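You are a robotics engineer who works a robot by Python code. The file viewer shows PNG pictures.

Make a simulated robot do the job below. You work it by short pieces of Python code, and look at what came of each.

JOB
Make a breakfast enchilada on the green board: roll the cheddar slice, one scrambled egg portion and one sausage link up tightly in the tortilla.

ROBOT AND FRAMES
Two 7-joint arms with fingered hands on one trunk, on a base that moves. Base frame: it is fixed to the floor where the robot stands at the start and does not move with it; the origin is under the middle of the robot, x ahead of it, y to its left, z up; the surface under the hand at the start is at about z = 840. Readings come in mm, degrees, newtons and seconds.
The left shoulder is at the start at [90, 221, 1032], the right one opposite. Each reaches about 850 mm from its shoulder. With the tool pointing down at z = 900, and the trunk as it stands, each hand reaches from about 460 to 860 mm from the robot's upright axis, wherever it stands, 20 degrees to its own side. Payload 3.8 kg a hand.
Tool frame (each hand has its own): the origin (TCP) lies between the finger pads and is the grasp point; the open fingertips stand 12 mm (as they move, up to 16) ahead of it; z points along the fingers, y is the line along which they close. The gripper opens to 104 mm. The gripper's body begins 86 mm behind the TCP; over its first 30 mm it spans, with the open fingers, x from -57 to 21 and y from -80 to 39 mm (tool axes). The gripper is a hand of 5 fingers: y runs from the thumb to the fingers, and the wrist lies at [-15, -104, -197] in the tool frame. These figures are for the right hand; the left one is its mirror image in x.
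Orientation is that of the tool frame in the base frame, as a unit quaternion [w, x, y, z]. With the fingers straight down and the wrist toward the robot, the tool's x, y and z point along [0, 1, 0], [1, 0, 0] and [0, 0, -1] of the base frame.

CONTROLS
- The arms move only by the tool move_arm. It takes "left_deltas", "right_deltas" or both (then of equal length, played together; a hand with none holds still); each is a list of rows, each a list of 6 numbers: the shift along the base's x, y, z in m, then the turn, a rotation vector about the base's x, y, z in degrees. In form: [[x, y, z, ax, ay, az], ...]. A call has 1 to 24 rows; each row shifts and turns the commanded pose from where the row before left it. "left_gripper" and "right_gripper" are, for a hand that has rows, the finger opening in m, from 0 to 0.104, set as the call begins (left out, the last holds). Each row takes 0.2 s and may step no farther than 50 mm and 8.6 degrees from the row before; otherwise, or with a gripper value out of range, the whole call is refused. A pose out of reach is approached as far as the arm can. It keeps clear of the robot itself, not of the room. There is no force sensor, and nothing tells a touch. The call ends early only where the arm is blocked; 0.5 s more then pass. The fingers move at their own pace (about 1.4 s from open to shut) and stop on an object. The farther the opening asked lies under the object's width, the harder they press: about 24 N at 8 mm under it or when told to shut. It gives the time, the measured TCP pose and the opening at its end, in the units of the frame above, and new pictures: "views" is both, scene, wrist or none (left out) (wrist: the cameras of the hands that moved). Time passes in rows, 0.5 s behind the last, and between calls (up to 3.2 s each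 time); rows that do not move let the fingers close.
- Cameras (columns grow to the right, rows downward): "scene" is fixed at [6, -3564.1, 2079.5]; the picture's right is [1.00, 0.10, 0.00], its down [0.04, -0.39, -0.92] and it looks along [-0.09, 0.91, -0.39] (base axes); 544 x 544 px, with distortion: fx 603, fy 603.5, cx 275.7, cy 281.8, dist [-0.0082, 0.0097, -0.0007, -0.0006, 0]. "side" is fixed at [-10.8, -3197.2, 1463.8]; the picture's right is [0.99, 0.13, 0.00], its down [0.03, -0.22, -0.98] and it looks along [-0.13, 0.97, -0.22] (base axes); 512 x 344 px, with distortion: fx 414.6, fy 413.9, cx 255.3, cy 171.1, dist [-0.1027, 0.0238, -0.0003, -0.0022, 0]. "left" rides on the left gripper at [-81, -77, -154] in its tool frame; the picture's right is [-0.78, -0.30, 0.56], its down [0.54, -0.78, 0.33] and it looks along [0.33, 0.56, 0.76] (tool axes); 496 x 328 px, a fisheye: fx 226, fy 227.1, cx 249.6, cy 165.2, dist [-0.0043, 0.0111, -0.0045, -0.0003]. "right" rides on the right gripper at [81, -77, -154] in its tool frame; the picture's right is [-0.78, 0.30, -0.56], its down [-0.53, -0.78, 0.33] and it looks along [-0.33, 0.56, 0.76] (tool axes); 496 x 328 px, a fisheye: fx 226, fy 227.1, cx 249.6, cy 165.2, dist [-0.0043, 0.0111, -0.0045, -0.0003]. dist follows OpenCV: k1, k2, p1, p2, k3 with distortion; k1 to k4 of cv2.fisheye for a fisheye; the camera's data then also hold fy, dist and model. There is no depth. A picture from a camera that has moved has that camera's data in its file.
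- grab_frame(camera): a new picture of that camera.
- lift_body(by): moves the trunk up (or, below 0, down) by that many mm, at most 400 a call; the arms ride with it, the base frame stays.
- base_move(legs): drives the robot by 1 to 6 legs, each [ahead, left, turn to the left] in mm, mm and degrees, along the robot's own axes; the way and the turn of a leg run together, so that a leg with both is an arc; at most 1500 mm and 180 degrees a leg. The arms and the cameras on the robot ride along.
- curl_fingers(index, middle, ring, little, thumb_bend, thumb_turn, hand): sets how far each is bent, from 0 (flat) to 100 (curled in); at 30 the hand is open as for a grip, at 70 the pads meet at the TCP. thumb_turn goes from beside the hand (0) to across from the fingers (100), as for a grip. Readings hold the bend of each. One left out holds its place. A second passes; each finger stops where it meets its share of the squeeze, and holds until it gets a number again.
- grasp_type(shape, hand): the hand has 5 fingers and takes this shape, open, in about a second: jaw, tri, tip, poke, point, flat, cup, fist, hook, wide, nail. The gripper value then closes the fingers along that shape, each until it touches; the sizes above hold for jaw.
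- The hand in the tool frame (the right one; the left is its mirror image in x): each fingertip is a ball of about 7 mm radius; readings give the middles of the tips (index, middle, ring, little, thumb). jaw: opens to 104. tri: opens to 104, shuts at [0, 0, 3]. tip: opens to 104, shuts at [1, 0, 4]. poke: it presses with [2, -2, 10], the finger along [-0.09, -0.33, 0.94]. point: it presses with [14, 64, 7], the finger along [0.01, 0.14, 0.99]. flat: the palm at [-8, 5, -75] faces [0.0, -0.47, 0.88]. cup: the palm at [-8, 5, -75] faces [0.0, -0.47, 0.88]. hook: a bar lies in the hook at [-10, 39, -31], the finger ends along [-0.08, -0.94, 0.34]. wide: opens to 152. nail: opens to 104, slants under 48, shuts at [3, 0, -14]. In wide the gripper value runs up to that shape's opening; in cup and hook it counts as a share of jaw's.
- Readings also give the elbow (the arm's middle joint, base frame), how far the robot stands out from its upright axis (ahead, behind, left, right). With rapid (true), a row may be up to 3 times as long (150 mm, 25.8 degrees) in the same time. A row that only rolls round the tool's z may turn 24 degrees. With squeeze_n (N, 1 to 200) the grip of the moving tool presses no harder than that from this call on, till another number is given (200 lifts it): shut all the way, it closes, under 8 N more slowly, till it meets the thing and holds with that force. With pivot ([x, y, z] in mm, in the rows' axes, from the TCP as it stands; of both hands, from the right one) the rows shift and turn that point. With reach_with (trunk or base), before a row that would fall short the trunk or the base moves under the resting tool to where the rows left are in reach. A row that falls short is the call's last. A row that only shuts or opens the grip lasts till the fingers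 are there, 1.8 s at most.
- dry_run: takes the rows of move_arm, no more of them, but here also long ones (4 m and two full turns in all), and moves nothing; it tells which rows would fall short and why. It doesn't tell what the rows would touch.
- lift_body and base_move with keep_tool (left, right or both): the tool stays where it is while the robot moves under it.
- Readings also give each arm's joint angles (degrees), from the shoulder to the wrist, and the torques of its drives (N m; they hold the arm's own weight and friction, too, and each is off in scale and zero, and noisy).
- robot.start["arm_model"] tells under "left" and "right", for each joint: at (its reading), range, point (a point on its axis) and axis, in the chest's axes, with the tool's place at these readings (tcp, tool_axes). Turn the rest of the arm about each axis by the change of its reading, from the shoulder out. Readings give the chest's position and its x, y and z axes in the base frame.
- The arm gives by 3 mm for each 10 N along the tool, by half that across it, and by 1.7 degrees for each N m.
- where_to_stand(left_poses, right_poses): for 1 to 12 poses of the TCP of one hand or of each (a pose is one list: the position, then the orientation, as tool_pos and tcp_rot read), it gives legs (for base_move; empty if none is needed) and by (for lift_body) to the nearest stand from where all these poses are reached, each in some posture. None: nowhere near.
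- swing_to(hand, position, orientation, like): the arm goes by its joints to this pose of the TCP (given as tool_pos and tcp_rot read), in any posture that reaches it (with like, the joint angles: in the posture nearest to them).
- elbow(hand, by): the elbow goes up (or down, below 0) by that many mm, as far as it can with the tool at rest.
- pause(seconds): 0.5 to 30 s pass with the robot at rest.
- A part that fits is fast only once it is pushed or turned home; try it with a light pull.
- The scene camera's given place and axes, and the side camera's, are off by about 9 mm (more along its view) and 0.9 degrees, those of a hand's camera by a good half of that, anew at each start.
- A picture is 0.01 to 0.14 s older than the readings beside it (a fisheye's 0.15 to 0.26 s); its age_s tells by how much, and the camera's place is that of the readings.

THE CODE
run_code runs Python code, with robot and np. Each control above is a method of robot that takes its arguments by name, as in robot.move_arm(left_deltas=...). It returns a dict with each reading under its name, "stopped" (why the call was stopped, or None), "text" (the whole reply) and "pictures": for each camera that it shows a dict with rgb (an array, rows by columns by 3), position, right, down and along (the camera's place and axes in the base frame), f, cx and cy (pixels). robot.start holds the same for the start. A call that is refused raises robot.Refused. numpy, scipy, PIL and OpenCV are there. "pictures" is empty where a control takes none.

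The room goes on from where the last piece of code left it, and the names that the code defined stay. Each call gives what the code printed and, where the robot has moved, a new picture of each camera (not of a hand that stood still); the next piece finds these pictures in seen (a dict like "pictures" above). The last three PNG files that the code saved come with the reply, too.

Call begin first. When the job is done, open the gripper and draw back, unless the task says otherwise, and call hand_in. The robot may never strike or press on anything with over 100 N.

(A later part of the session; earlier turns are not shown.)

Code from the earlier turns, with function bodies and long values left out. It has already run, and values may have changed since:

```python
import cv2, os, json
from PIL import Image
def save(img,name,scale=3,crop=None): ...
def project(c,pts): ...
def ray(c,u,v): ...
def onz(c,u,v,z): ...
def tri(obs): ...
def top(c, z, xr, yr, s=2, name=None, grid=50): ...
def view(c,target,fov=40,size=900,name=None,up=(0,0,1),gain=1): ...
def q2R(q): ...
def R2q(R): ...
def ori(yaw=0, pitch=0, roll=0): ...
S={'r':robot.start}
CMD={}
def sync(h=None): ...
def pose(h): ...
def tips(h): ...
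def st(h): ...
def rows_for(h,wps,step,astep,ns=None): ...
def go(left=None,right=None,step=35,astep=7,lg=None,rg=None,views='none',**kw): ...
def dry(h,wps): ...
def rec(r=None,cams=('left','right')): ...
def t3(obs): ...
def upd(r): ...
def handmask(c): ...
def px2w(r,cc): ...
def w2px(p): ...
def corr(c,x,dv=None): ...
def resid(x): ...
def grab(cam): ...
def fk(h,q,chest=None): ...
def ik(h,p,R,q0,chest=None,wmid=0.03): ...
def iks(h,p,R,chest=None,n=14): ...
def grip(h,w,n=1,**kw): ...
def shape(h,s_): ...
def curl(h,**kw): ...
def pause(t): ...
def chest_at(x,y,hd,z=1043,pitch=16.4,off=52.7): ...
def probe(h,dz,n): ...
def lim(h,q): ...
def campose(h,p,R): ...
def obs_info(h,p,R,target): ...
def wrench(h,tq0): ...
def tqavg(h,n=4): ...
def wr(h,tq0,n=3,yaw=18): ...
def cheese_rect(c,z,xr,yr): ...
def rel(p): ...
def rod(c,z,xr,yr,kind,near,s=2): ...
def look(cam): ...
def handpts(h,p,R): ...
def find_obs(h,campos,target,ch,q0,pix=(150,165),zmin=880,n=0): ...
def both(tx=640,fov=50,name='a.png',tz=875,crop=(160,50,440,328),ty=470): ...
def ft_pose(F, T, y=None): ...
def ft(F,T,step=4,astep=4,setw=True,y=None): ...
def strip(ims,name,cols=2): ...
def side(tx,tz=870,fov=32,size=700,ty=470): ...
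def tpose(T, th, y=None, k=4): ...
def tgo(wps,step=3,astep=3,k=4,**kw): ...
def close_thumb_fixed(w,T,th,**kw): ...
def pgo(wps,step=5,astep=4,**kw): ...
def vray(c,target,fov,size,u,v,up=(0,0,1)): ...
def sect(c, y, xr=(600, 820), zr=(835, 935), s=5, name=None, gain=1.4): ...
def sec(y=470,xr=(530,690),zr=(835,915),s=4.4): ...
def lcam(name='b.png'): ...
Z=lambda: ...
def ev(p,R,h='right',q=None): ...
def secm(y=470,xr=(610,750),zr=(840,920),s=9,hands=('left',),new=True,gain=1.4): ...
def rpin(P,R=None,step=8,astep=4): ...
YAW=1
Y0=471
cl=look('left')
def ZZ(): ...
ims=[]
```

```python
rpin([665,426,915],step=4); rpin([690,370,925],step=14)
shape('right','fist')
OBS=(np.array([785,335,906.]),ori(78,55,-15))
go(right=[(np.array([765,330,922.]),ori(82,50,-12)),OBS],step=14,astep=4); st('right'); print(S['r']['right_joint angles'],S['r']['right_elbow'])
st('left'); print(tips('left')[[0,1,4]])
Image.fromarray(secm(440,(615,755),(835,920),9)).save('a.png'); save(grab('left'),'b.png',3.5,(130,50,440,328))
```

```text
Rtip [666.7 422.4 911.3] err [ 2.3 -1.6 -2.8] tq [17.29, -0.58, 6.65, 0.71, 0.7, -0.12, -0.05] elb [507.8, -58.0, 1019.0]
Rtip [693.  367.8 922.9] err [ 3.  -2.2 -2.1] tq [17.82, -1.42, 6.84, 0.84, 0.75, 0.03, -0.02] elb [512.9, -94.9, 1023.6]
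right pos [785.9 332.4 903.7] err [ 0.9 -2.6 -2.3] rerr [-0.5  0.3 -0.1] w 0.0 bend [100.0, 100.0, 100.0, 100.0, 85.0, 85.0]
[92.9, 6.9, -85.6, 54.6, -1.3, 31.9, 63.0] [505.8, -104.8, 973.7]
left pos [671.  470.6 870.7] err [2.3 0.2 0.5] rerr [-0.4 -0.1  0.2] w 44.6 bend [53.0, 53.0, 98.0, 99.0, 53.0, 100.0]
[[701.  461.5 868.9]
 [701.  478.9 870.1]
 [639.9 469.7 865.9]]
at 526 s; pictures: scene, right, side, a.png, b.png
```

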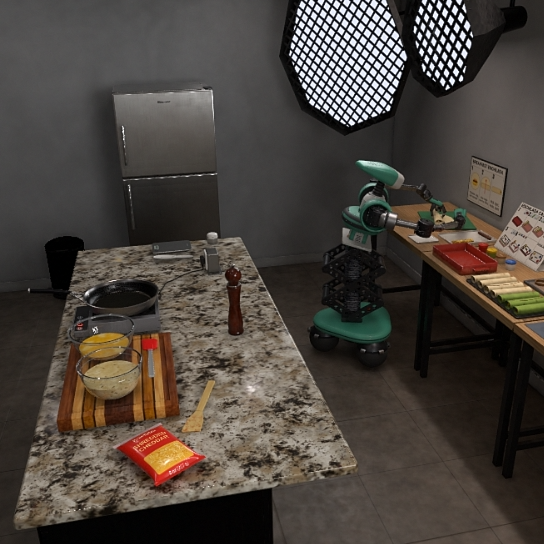

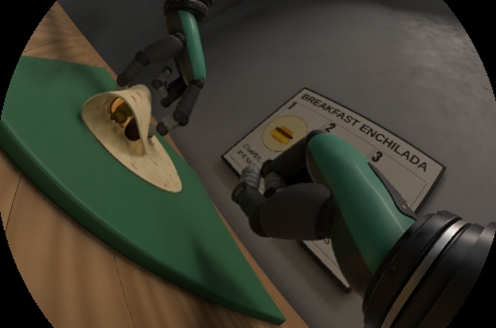

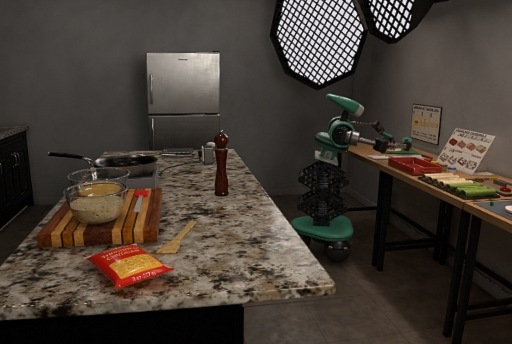

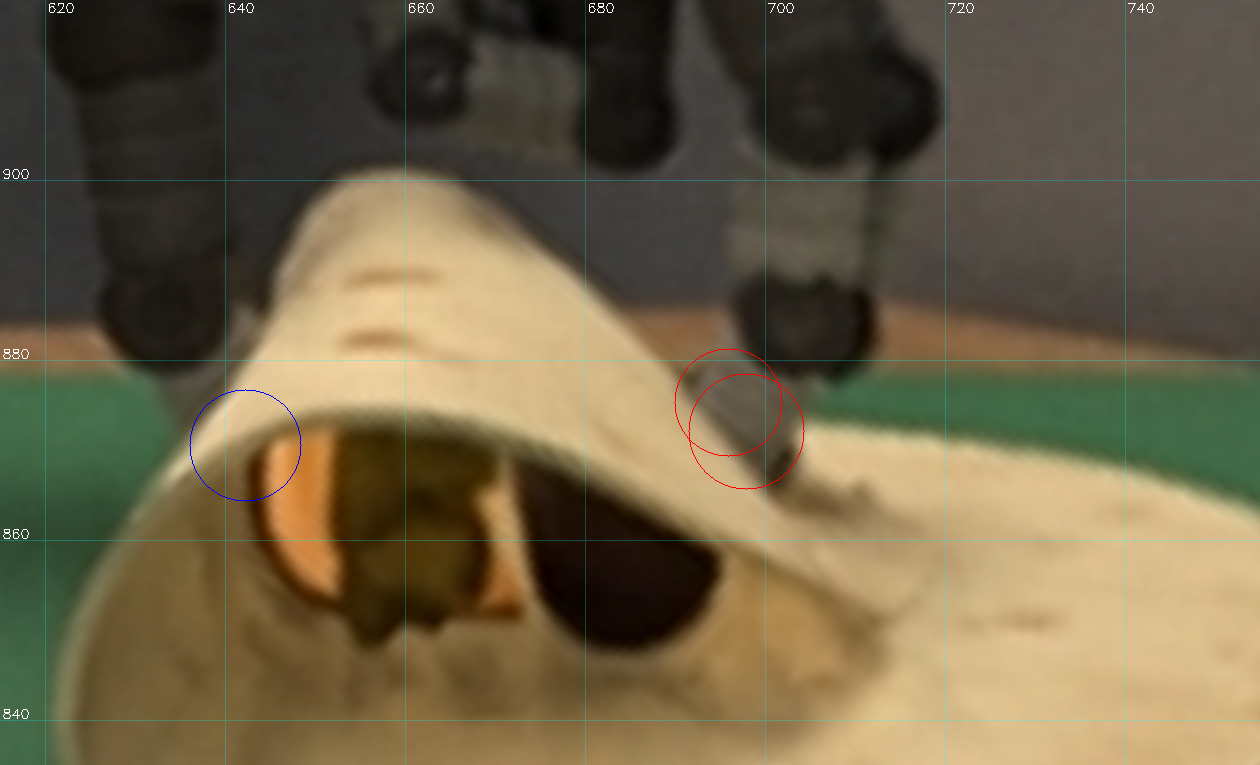

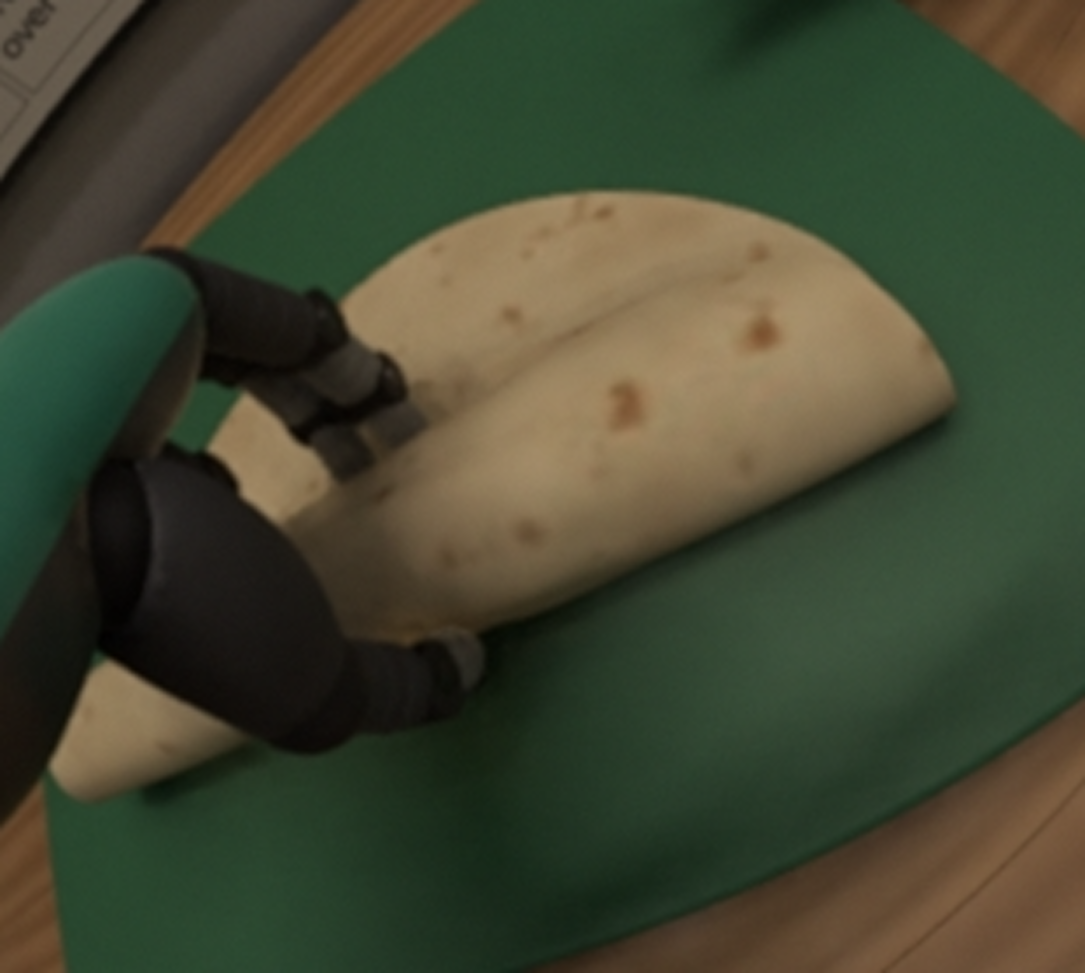

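```python
p,R=CMD['left']; pm=pose('left')[0]
BP=R.inv().apply(np.array([683-1.5,Y0,863.])-p); print(BP)
def bgo(wps,step=3,astep=3,**kw):
    W=[]
    for w in wps:
        R=ori(YAW,w[2]); W.append((np.array([w[0],Y0,w[1]])-R.apply(BP),R))
    go(left=W,step=step,astep=astep,**kw); t=tips('left')
    print('w %.1f'%S['r']['left_grip_width'],'I',t[0][[0,2]],'M',t[1][[0,2]],'T',t[4][[0,2]],'err',np.round(pose('left')[0]-CMD['left'][0],1),'tq',S['r']['left_joint torques'][4:],'q2',S['r']['left_joint angles'][1])
ims=[]; ZZ=lambda y=440: ims.append(secm(y,(615,755),(835,935),5))
grip('left',30,squeeze_n=4.5); pause(0.5)
bgo([(681.5,868,-5)]); ZZ()
bgo([(681.5,876,-15)]); ZZ()
strip(ims,'a.png'); save(grab('left'),'b.png',3.5,(130,50,440,328))
```

```text
[ 0.4 12.1  8.2]
w 44.2 I [698.1 870.7] M [698.4 870. ] T [639.  876.8] err [ 0.4 -1.4 -0.9] tq [-0.53, 0.55, -0.05] q2 104.0
w 44.5 I [698.3 876.2] M [698.4 875.5] T [641.2 892.6] err [ 0.2 -1.1 -0.4] tq [-0.46, 0.49, -0.1] q2 114.1
at 532 s; pictures: scene, left, side, a.png, b.png
```

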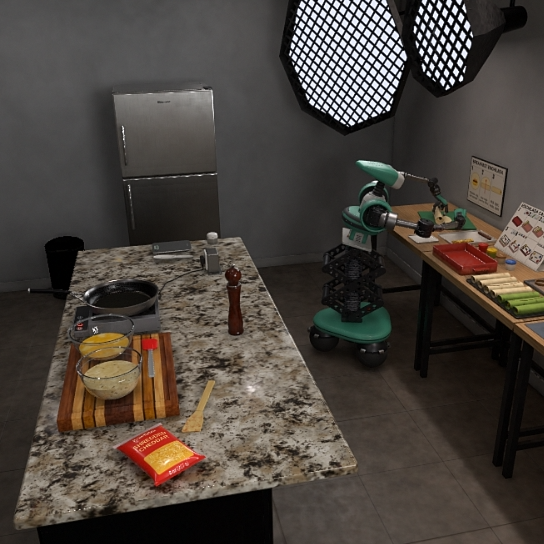

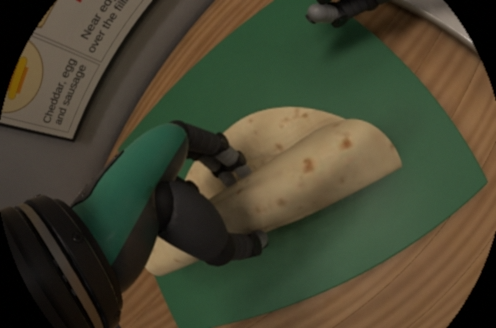

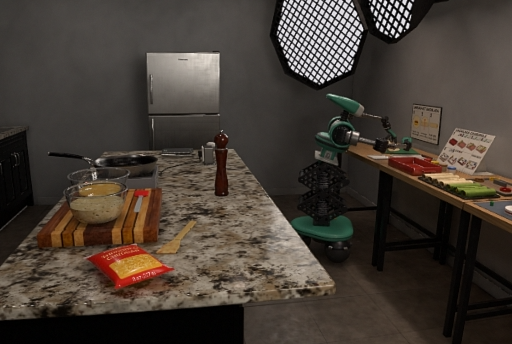

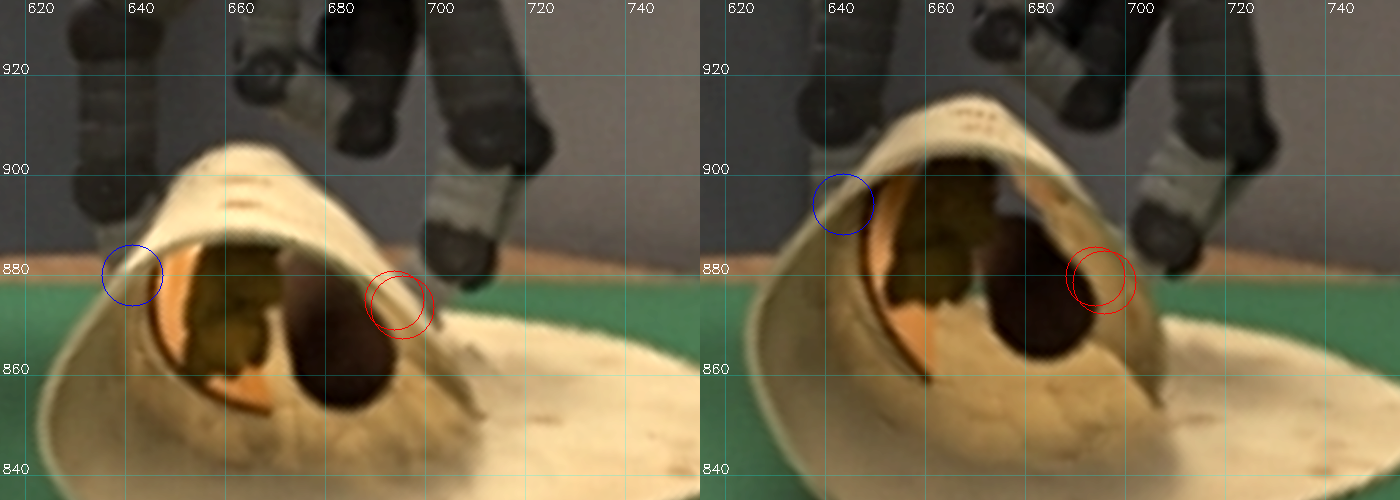

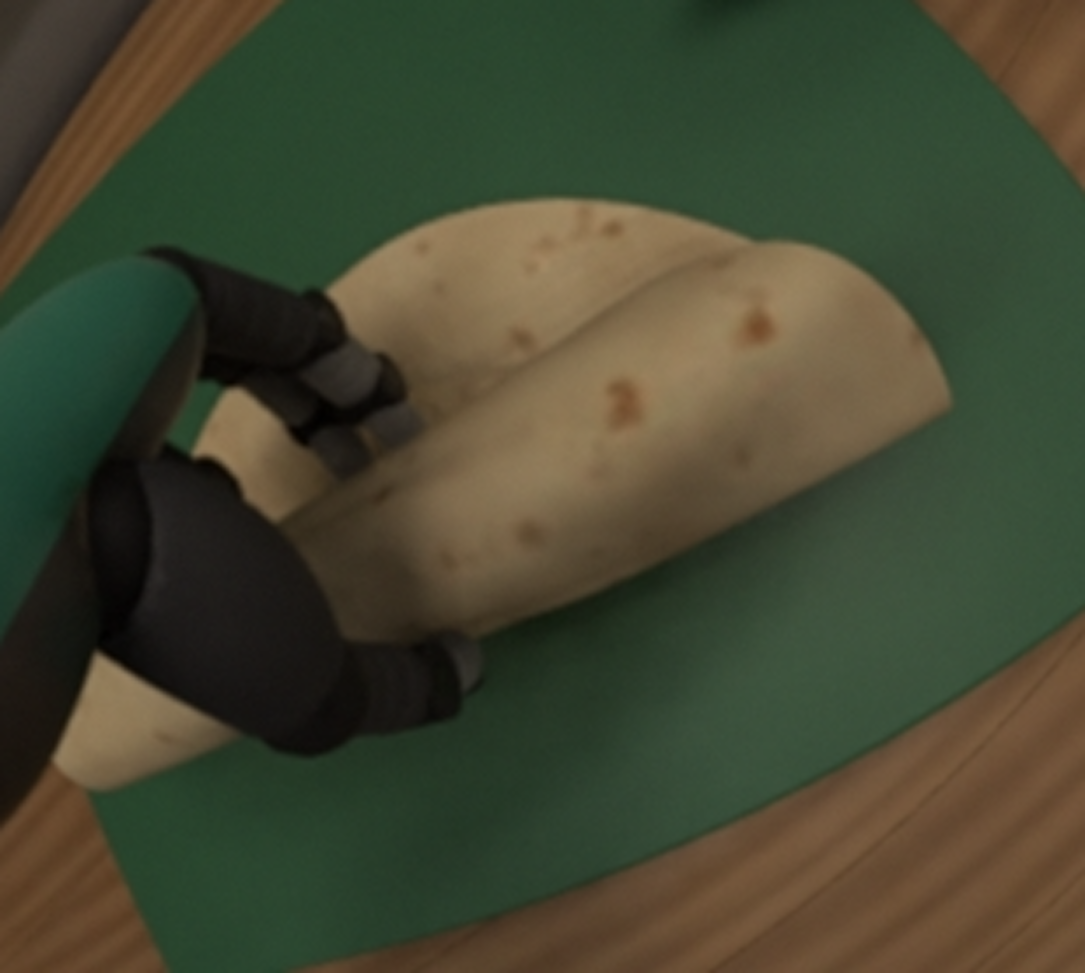

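```python
ims=[]; ZZ=lambda y=440: ims.append(secm(y,(615,755),(835,935),5))
bgo([(681.5,884,-26)]); ZZ()
bgo([(682,890,-37)]); ZZ()
bgo([(684,892,-48)]); ZZ()
strip(ims,'a.png'); save(grab('left'),'b.png',3.5,(130,50,440,328)); print(S['r']['left_joint angles'])
```

```text
w 44.5 I [698.7 881.2] M [698.7 880.3] T [645.8 908.1] err [ 0.8 -0.4 -0.3] tq [-0.33, 0.35, -0.09] q2 123.3
w 44.4 I [698.5 883.9] M [698.3 883. ] T [652.1 919.1] err [ 0.8 -1.7 -0.6] tq [-0.18, 0.18, -0.12] q2 131.7
w 43.3 I [698.3 882.6] M [697.7 882.3] T [659.1 926.5] err [-0.3 -1.6 -0.4] tq [-0.14, -0.11, -0.06] q2 139.2
[-40.4, 139.1, 43.0, 63.2, 125.2, -92.7, 11.3]
at 541 s; pictures: scene, left, side, a.png, b.png
```

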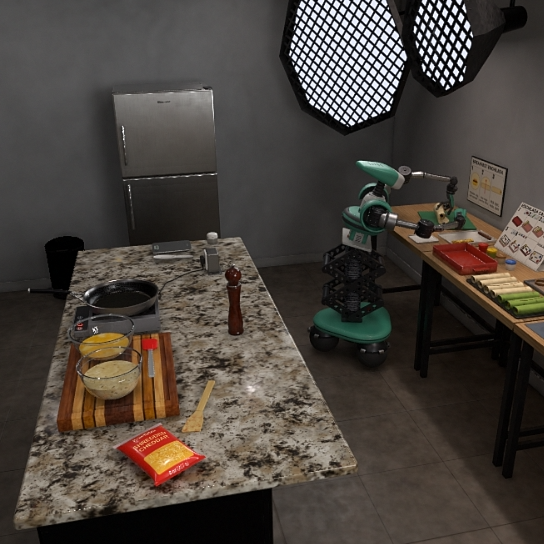

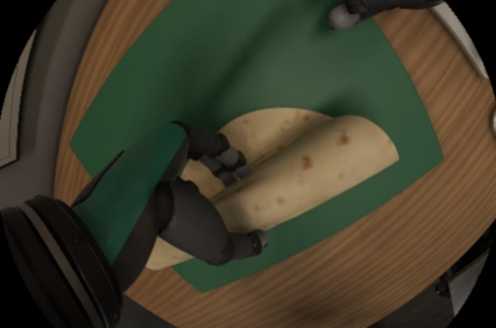

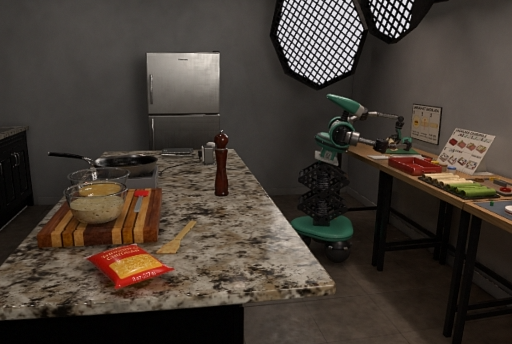

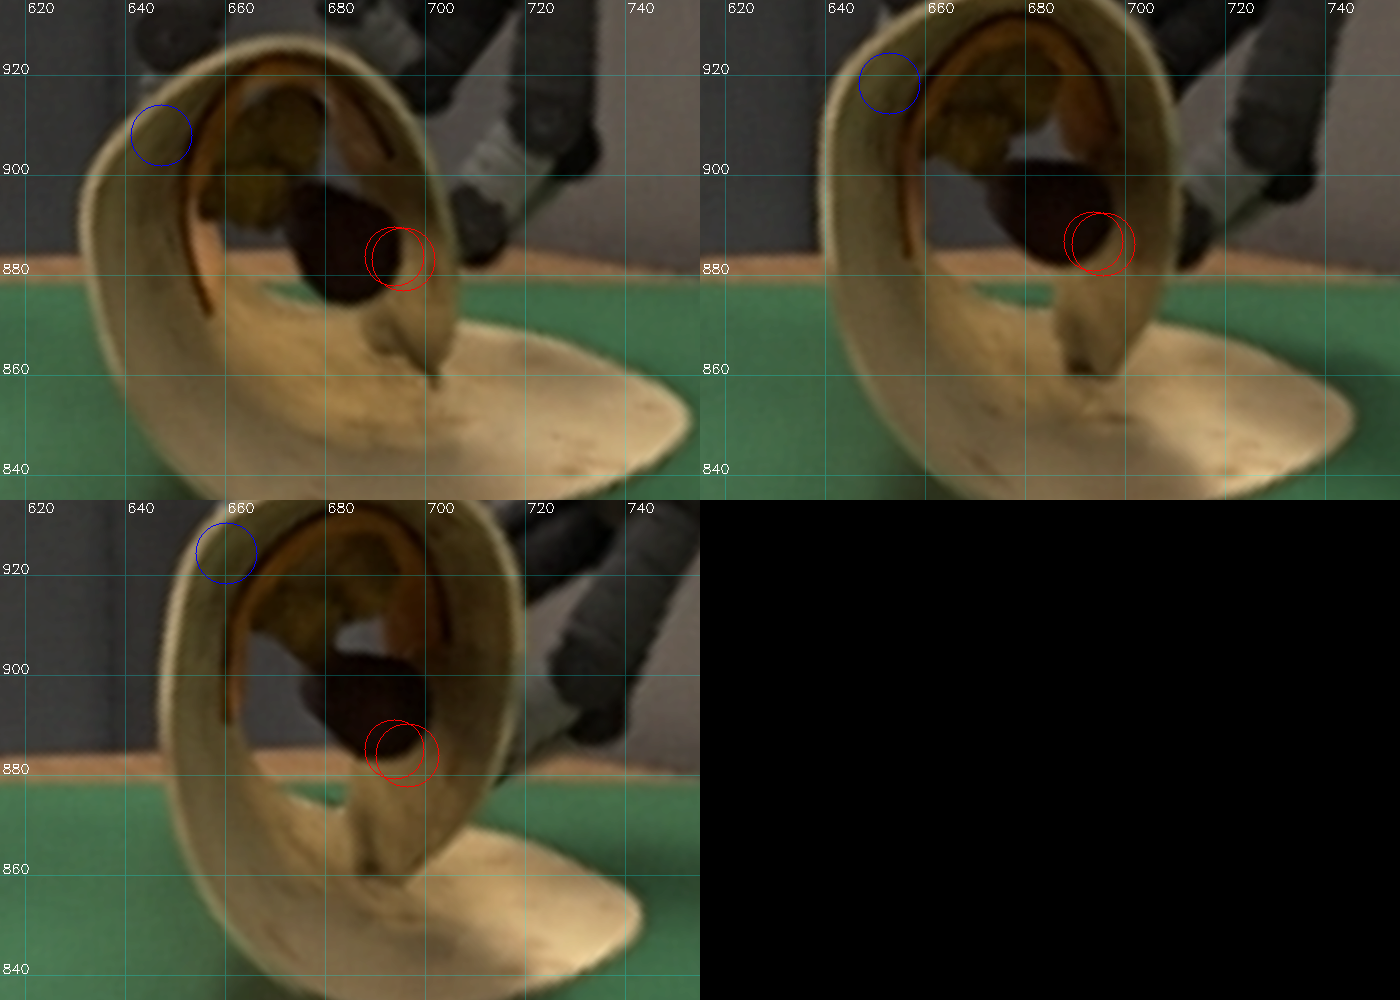

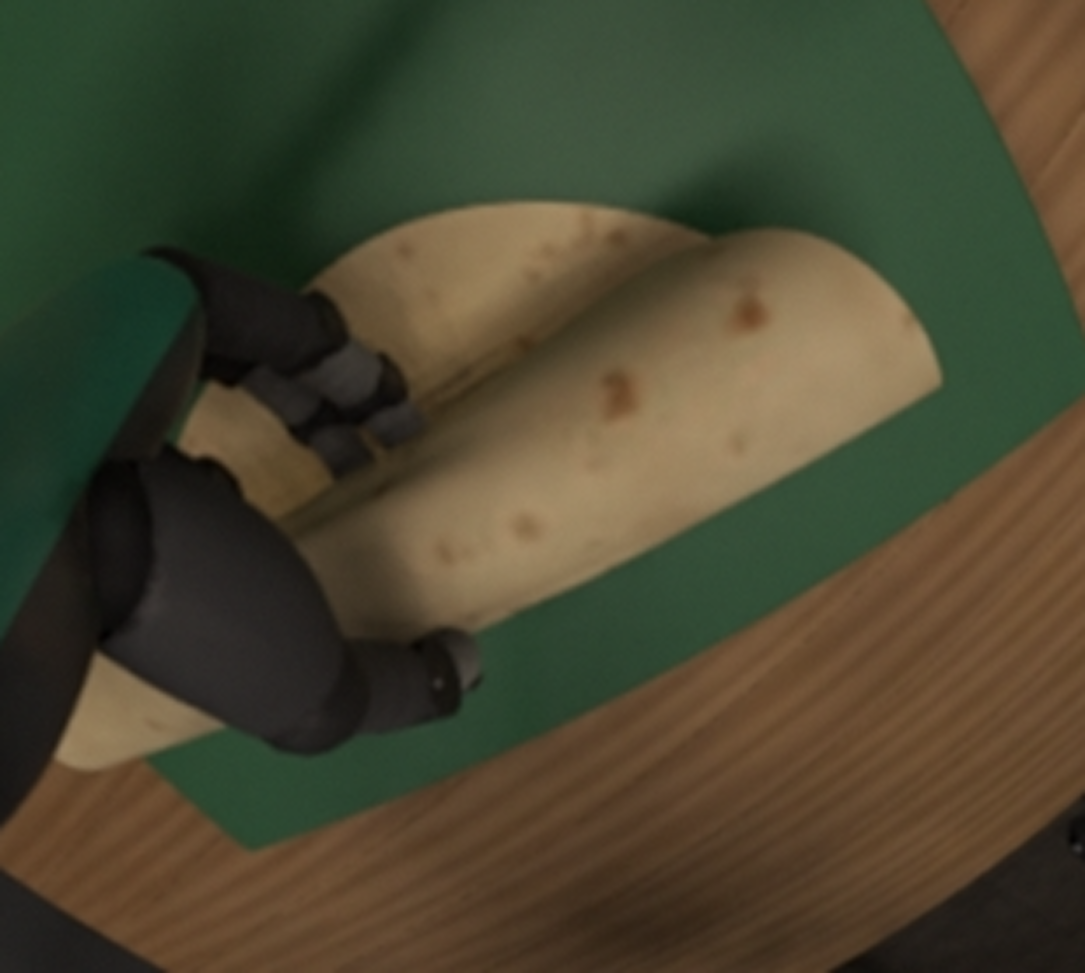

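```python
ims=[]; ZZ=lambda y=440: ims.append(secm(y,(625,765),(835,935),5))
bgo([(688,889,-49)],step=2); ZZ()
bgo([(696,886,-49)],step=2); ZZ()
strip(ims,'a.png'); save(grab('left'),'b.png',3.5,(130,50,440,328)); print(S['r']['left_joint angles'])
```

```text
w 43.6 I [702.5 879.6] M [701.8 879.3] T [664.3 924.4] err [ 0.1  0.6 -0.1] tq [-0.05, -0.15, -0.16] q2 140.7
w 43.6 I [711.9 877. ] M [711.3 876.7] T [673.7 921.8] err [ 1.5 -1.1  0.3] tq [-0.05, -0.22, -0.15] q2 142.5
[-44.3, 142.4, 43.7, 56.5, 126.4, -94.0, 8.7]
at 548 s; pictures: scene, left, side, a.png, b.png
```

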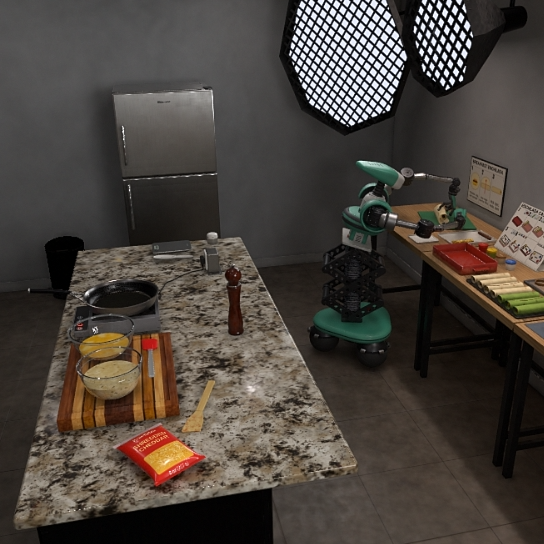

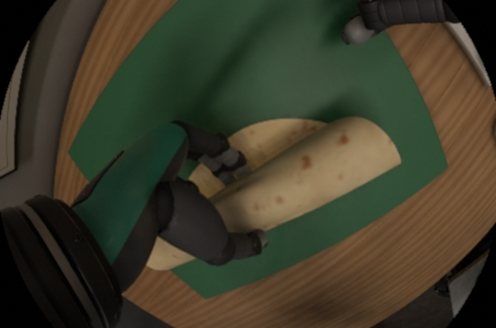

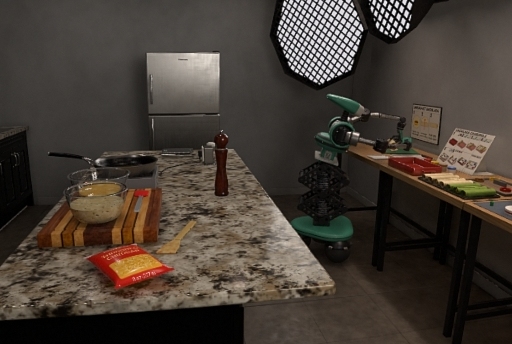

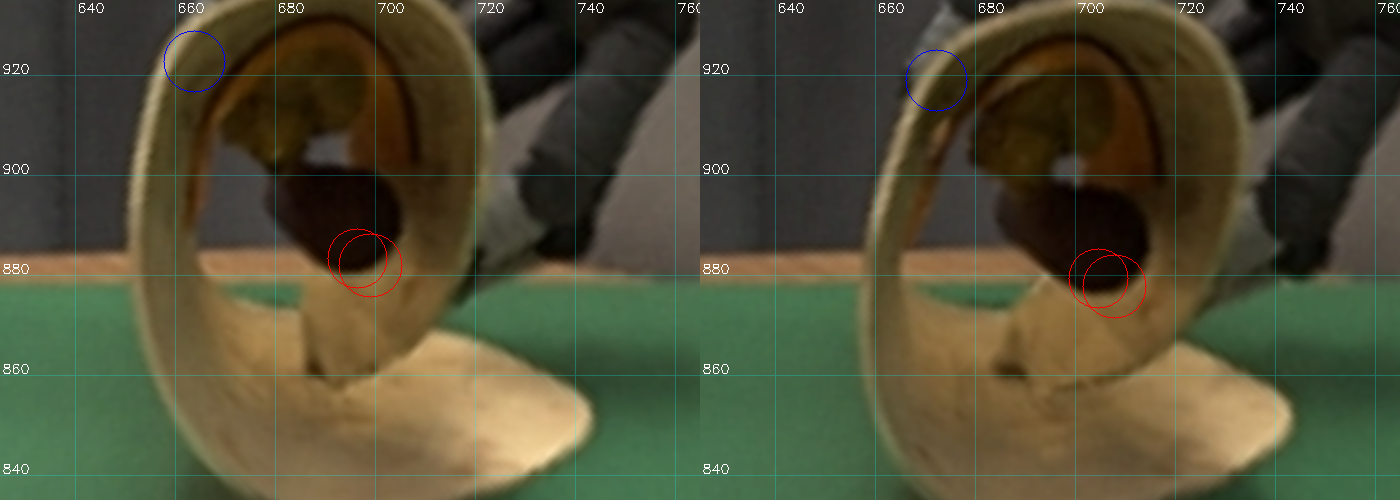

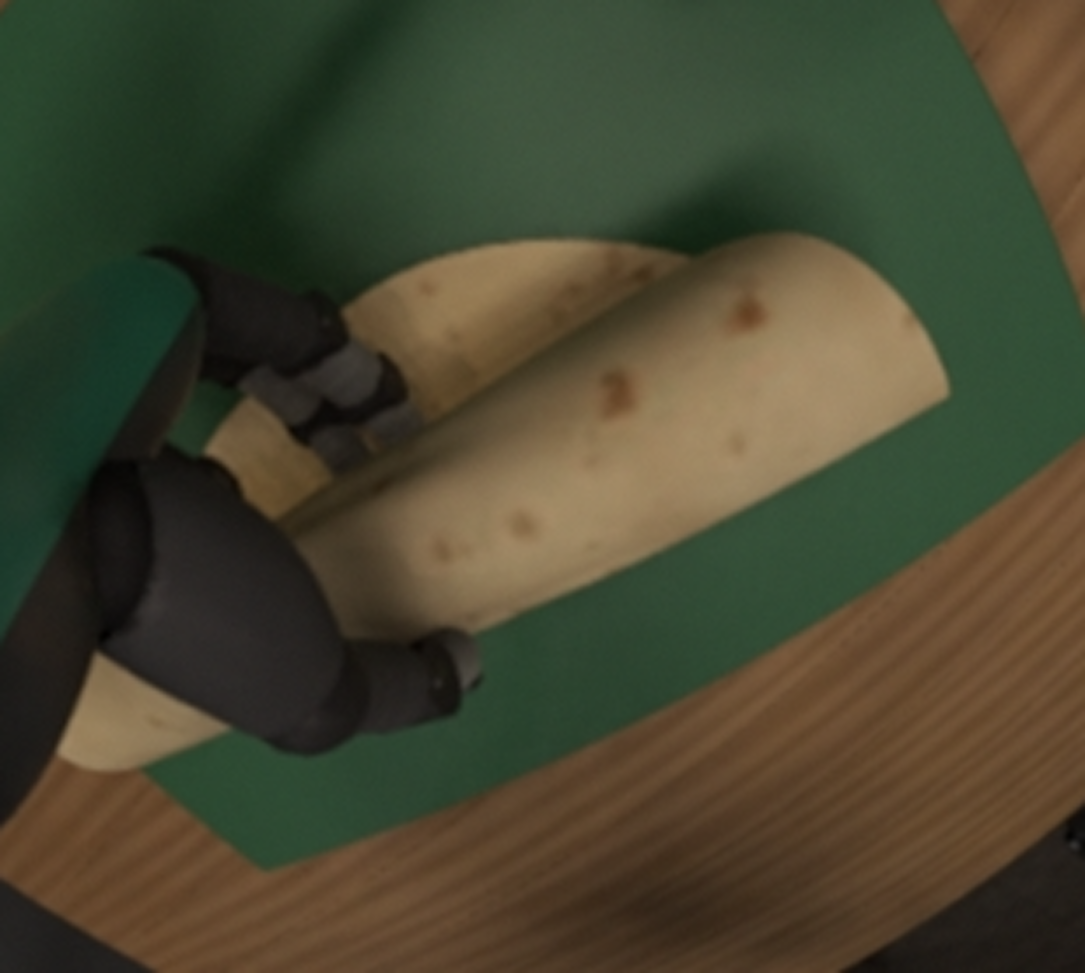

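```python
ims=[]; ZZ=lambda y=440: ims.append(secm(y,(625,765),(835,935),5))
bgo([(701,880,-49)],step=2); ZZ()
bgo([(703,874,-48)],step=2); ZZ()
strip(ims,'a.png'); save(grab('left'),'b.png',3.5,(130,50,440,328)); print(S['r']['left_joint angles'])
```

```text
w 43.6 I [716.2 871.1] M [715.5 870.8] T [678. 916.] err [ 0.8 -1.   0.4] tq [-0.15, -0.11, -0.1] q2 143.3
w 43.6 I [718.1 866. ] M [717.5 865.7] T [679.1 910.1] err [ 0.6 -0.8  1.1] tq [-0.09, 0.01, -0.13] q2 142.8
[-45.7, 142.8, 43.8, 55.7, 126.2, -92.1, 8.4]
at 558 s; pictures: scene, left, side, a.png, b.png
```

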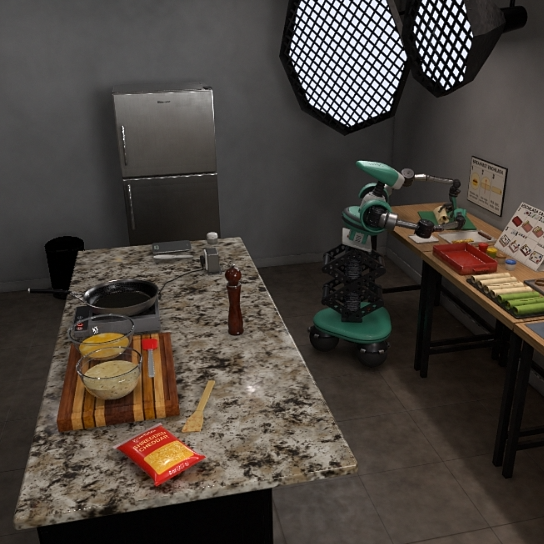

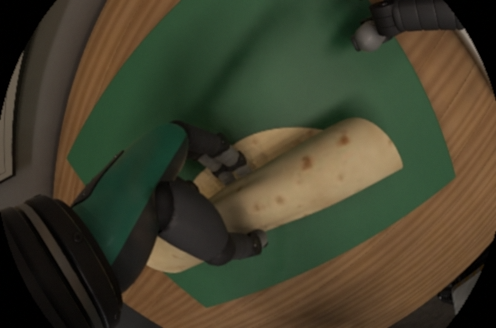

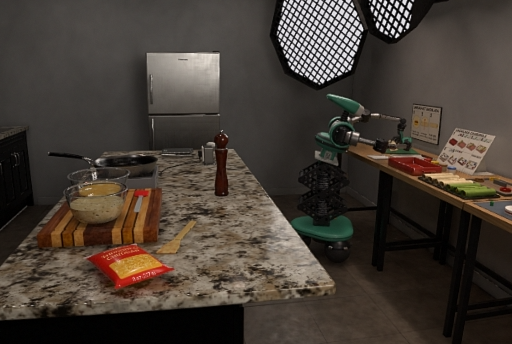

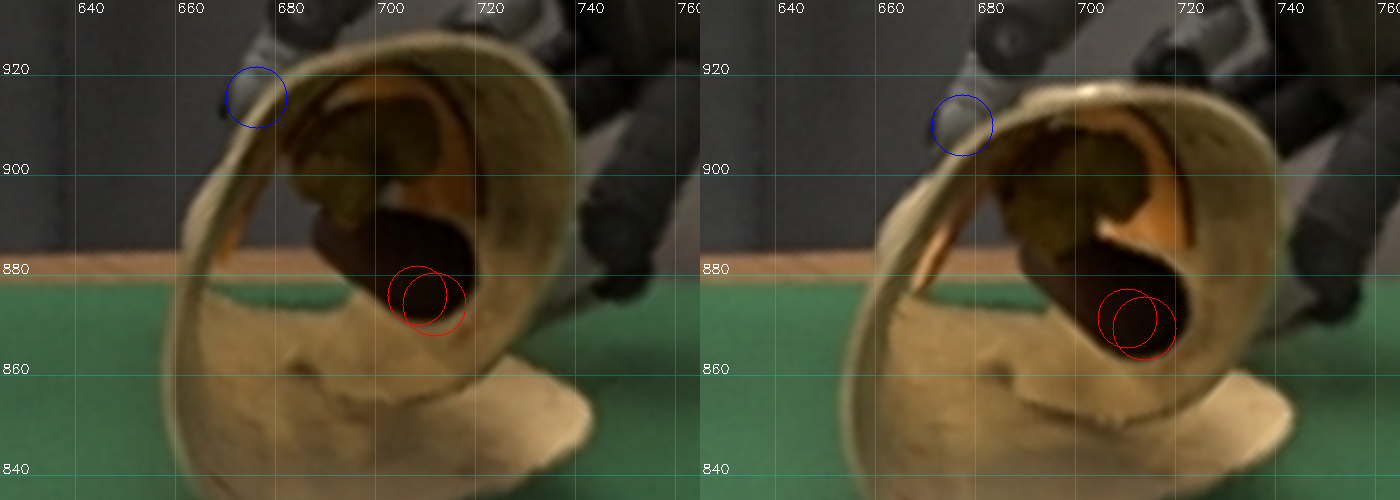

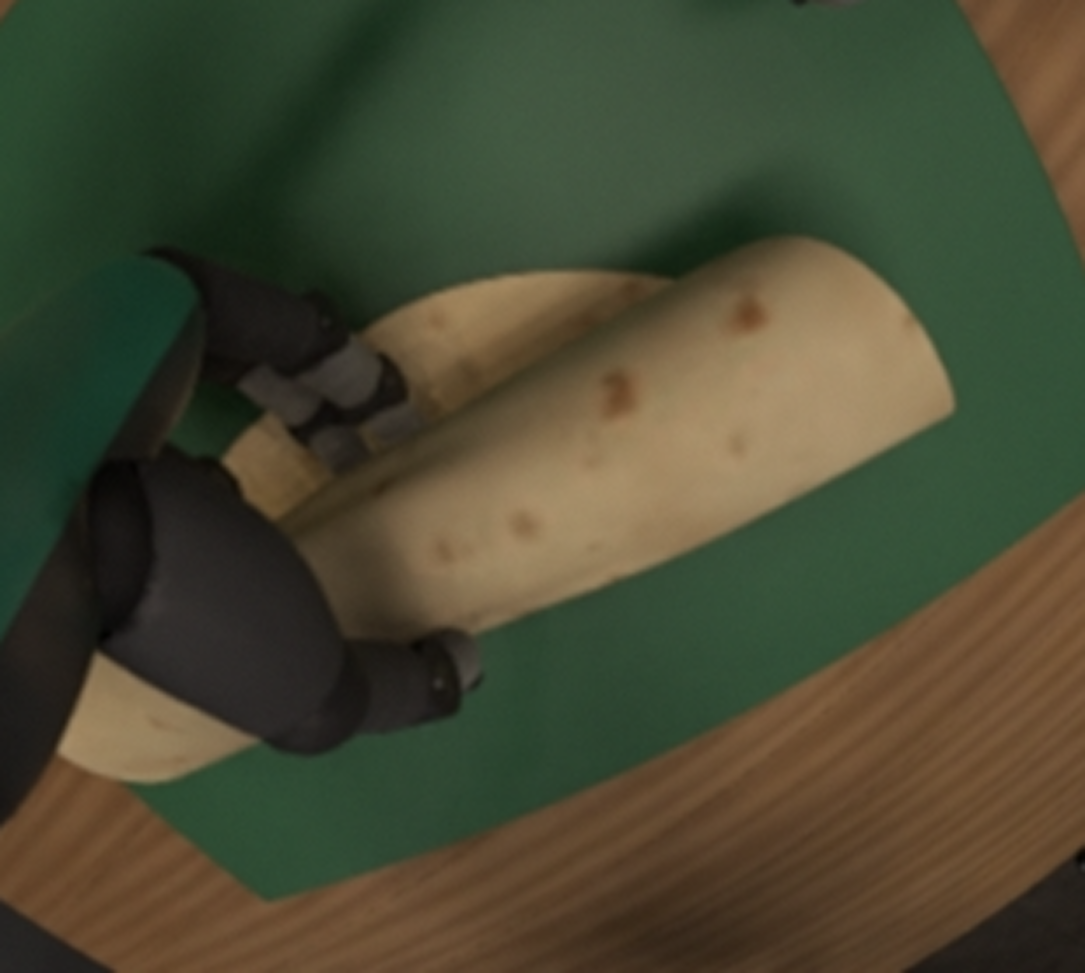

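```python
ims=[]; ZZ=lambda y=440: ims.append(secm(y,(625,765),(835,935),5))
bgo([(703,871.5,-47),(695,871.5,-47)],step=2); ZZ()
bgo([(687,871.5,-47)],step=2); ZZ()
strip(ims,'a.png'); save(grab('left'),'b.png',3.5,(130,50,440,328)); print(S['r']['left_joint angles'])
```

```text
w 43.5 I [712.6 863.5] M [712.  863.2] T [672.5 906.6] err [ 2.7 -0.9  0.7] tq [-0.16, -0.22, -0.1] q2 140.2
w 43.5 I [702.8 864. ] M [702.1 863.8] T [662.7 907.3] err [ 0.9 -0.3  1.3] tq [-0.15, -0.37, -0.14] q2 138.5
[-41.7, 138.5, 42.7, 64.5, 124.3, -89.4, 11.7]
at 569 s; pictures: scene, left, side, a.png, b.png
```

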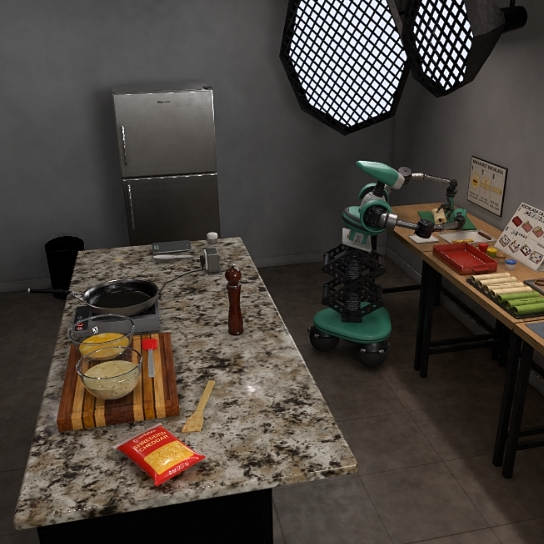

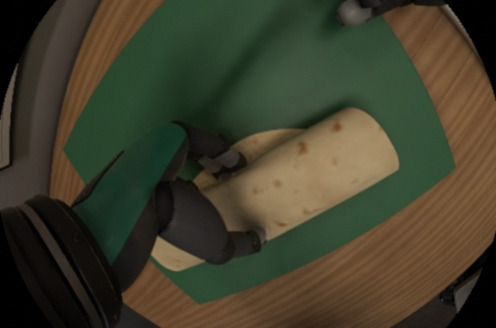

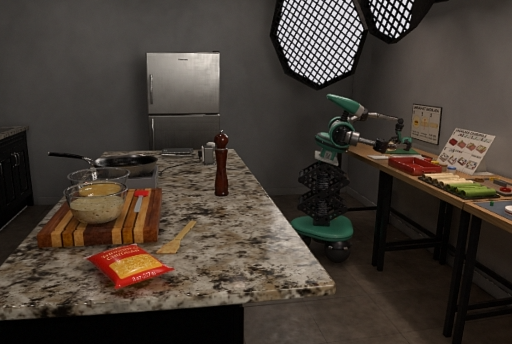

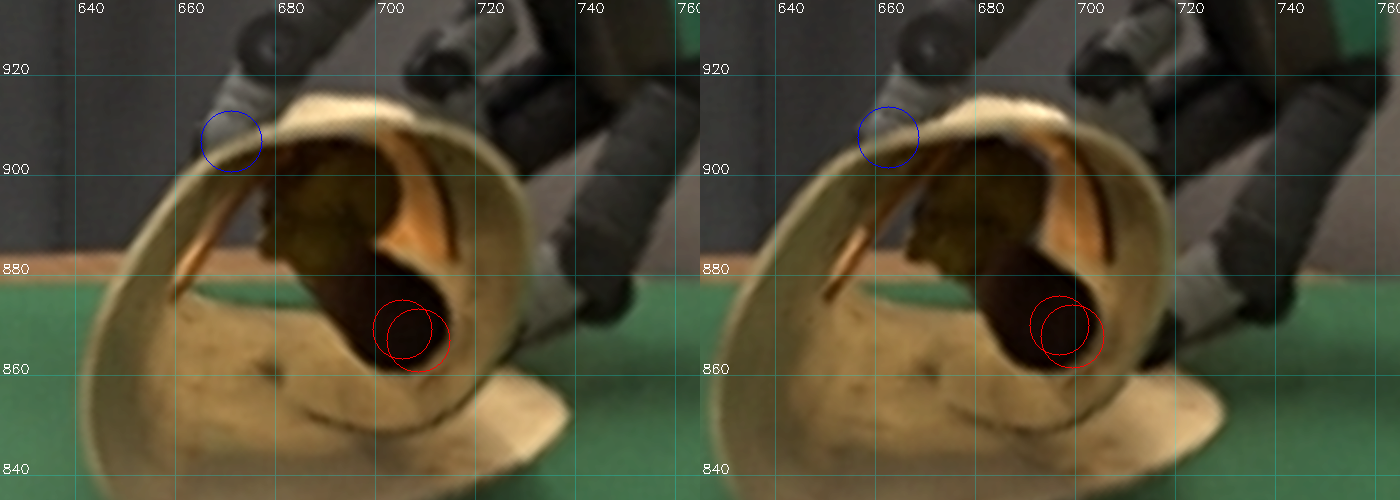

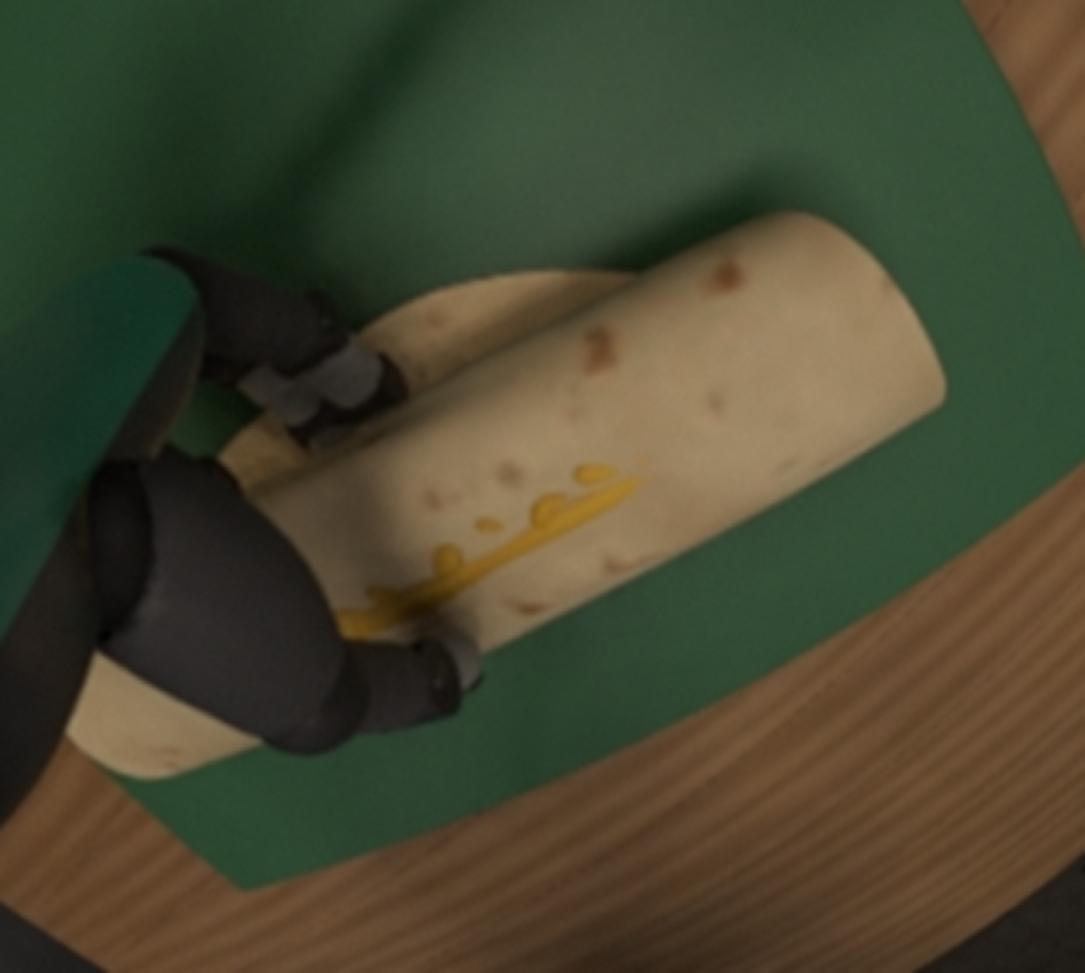

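```python
a=np.array(seen['left']['rgb']); b=np.array(grab('left')['rgb']); c=np.array(look('left')['rgb'])
f=lambda im: cv2.resize(np.clip(im[90:290,130:420]*1.3,0,255).astype(np.uint8),None,fx=2.4,fy=2.4,interpolation=cv2.INTER_CUBIC)
strip([f(a),f(b),f(c)],'b.png')
Image.fromarray(secm(440,(615,755),(835,925),9)).save('a.png'); st('left'); print(tips('left')[[0,1,4]])
```

```text
left pos [685.2 470.1 887.8] err [ 0.4 -0.5  1.8] rerr [-0.1  0.   0.4] w 34.9 bend [59.0, 57.0, 100.0, 100.0, 56.0, 100.0]
[[697.6 461.7 869.9]
 [698.1 479.2 867.7]
 [665.8 469.4 904.3]]
at 576 s; pictures: scene, side, b.png, a.png
```

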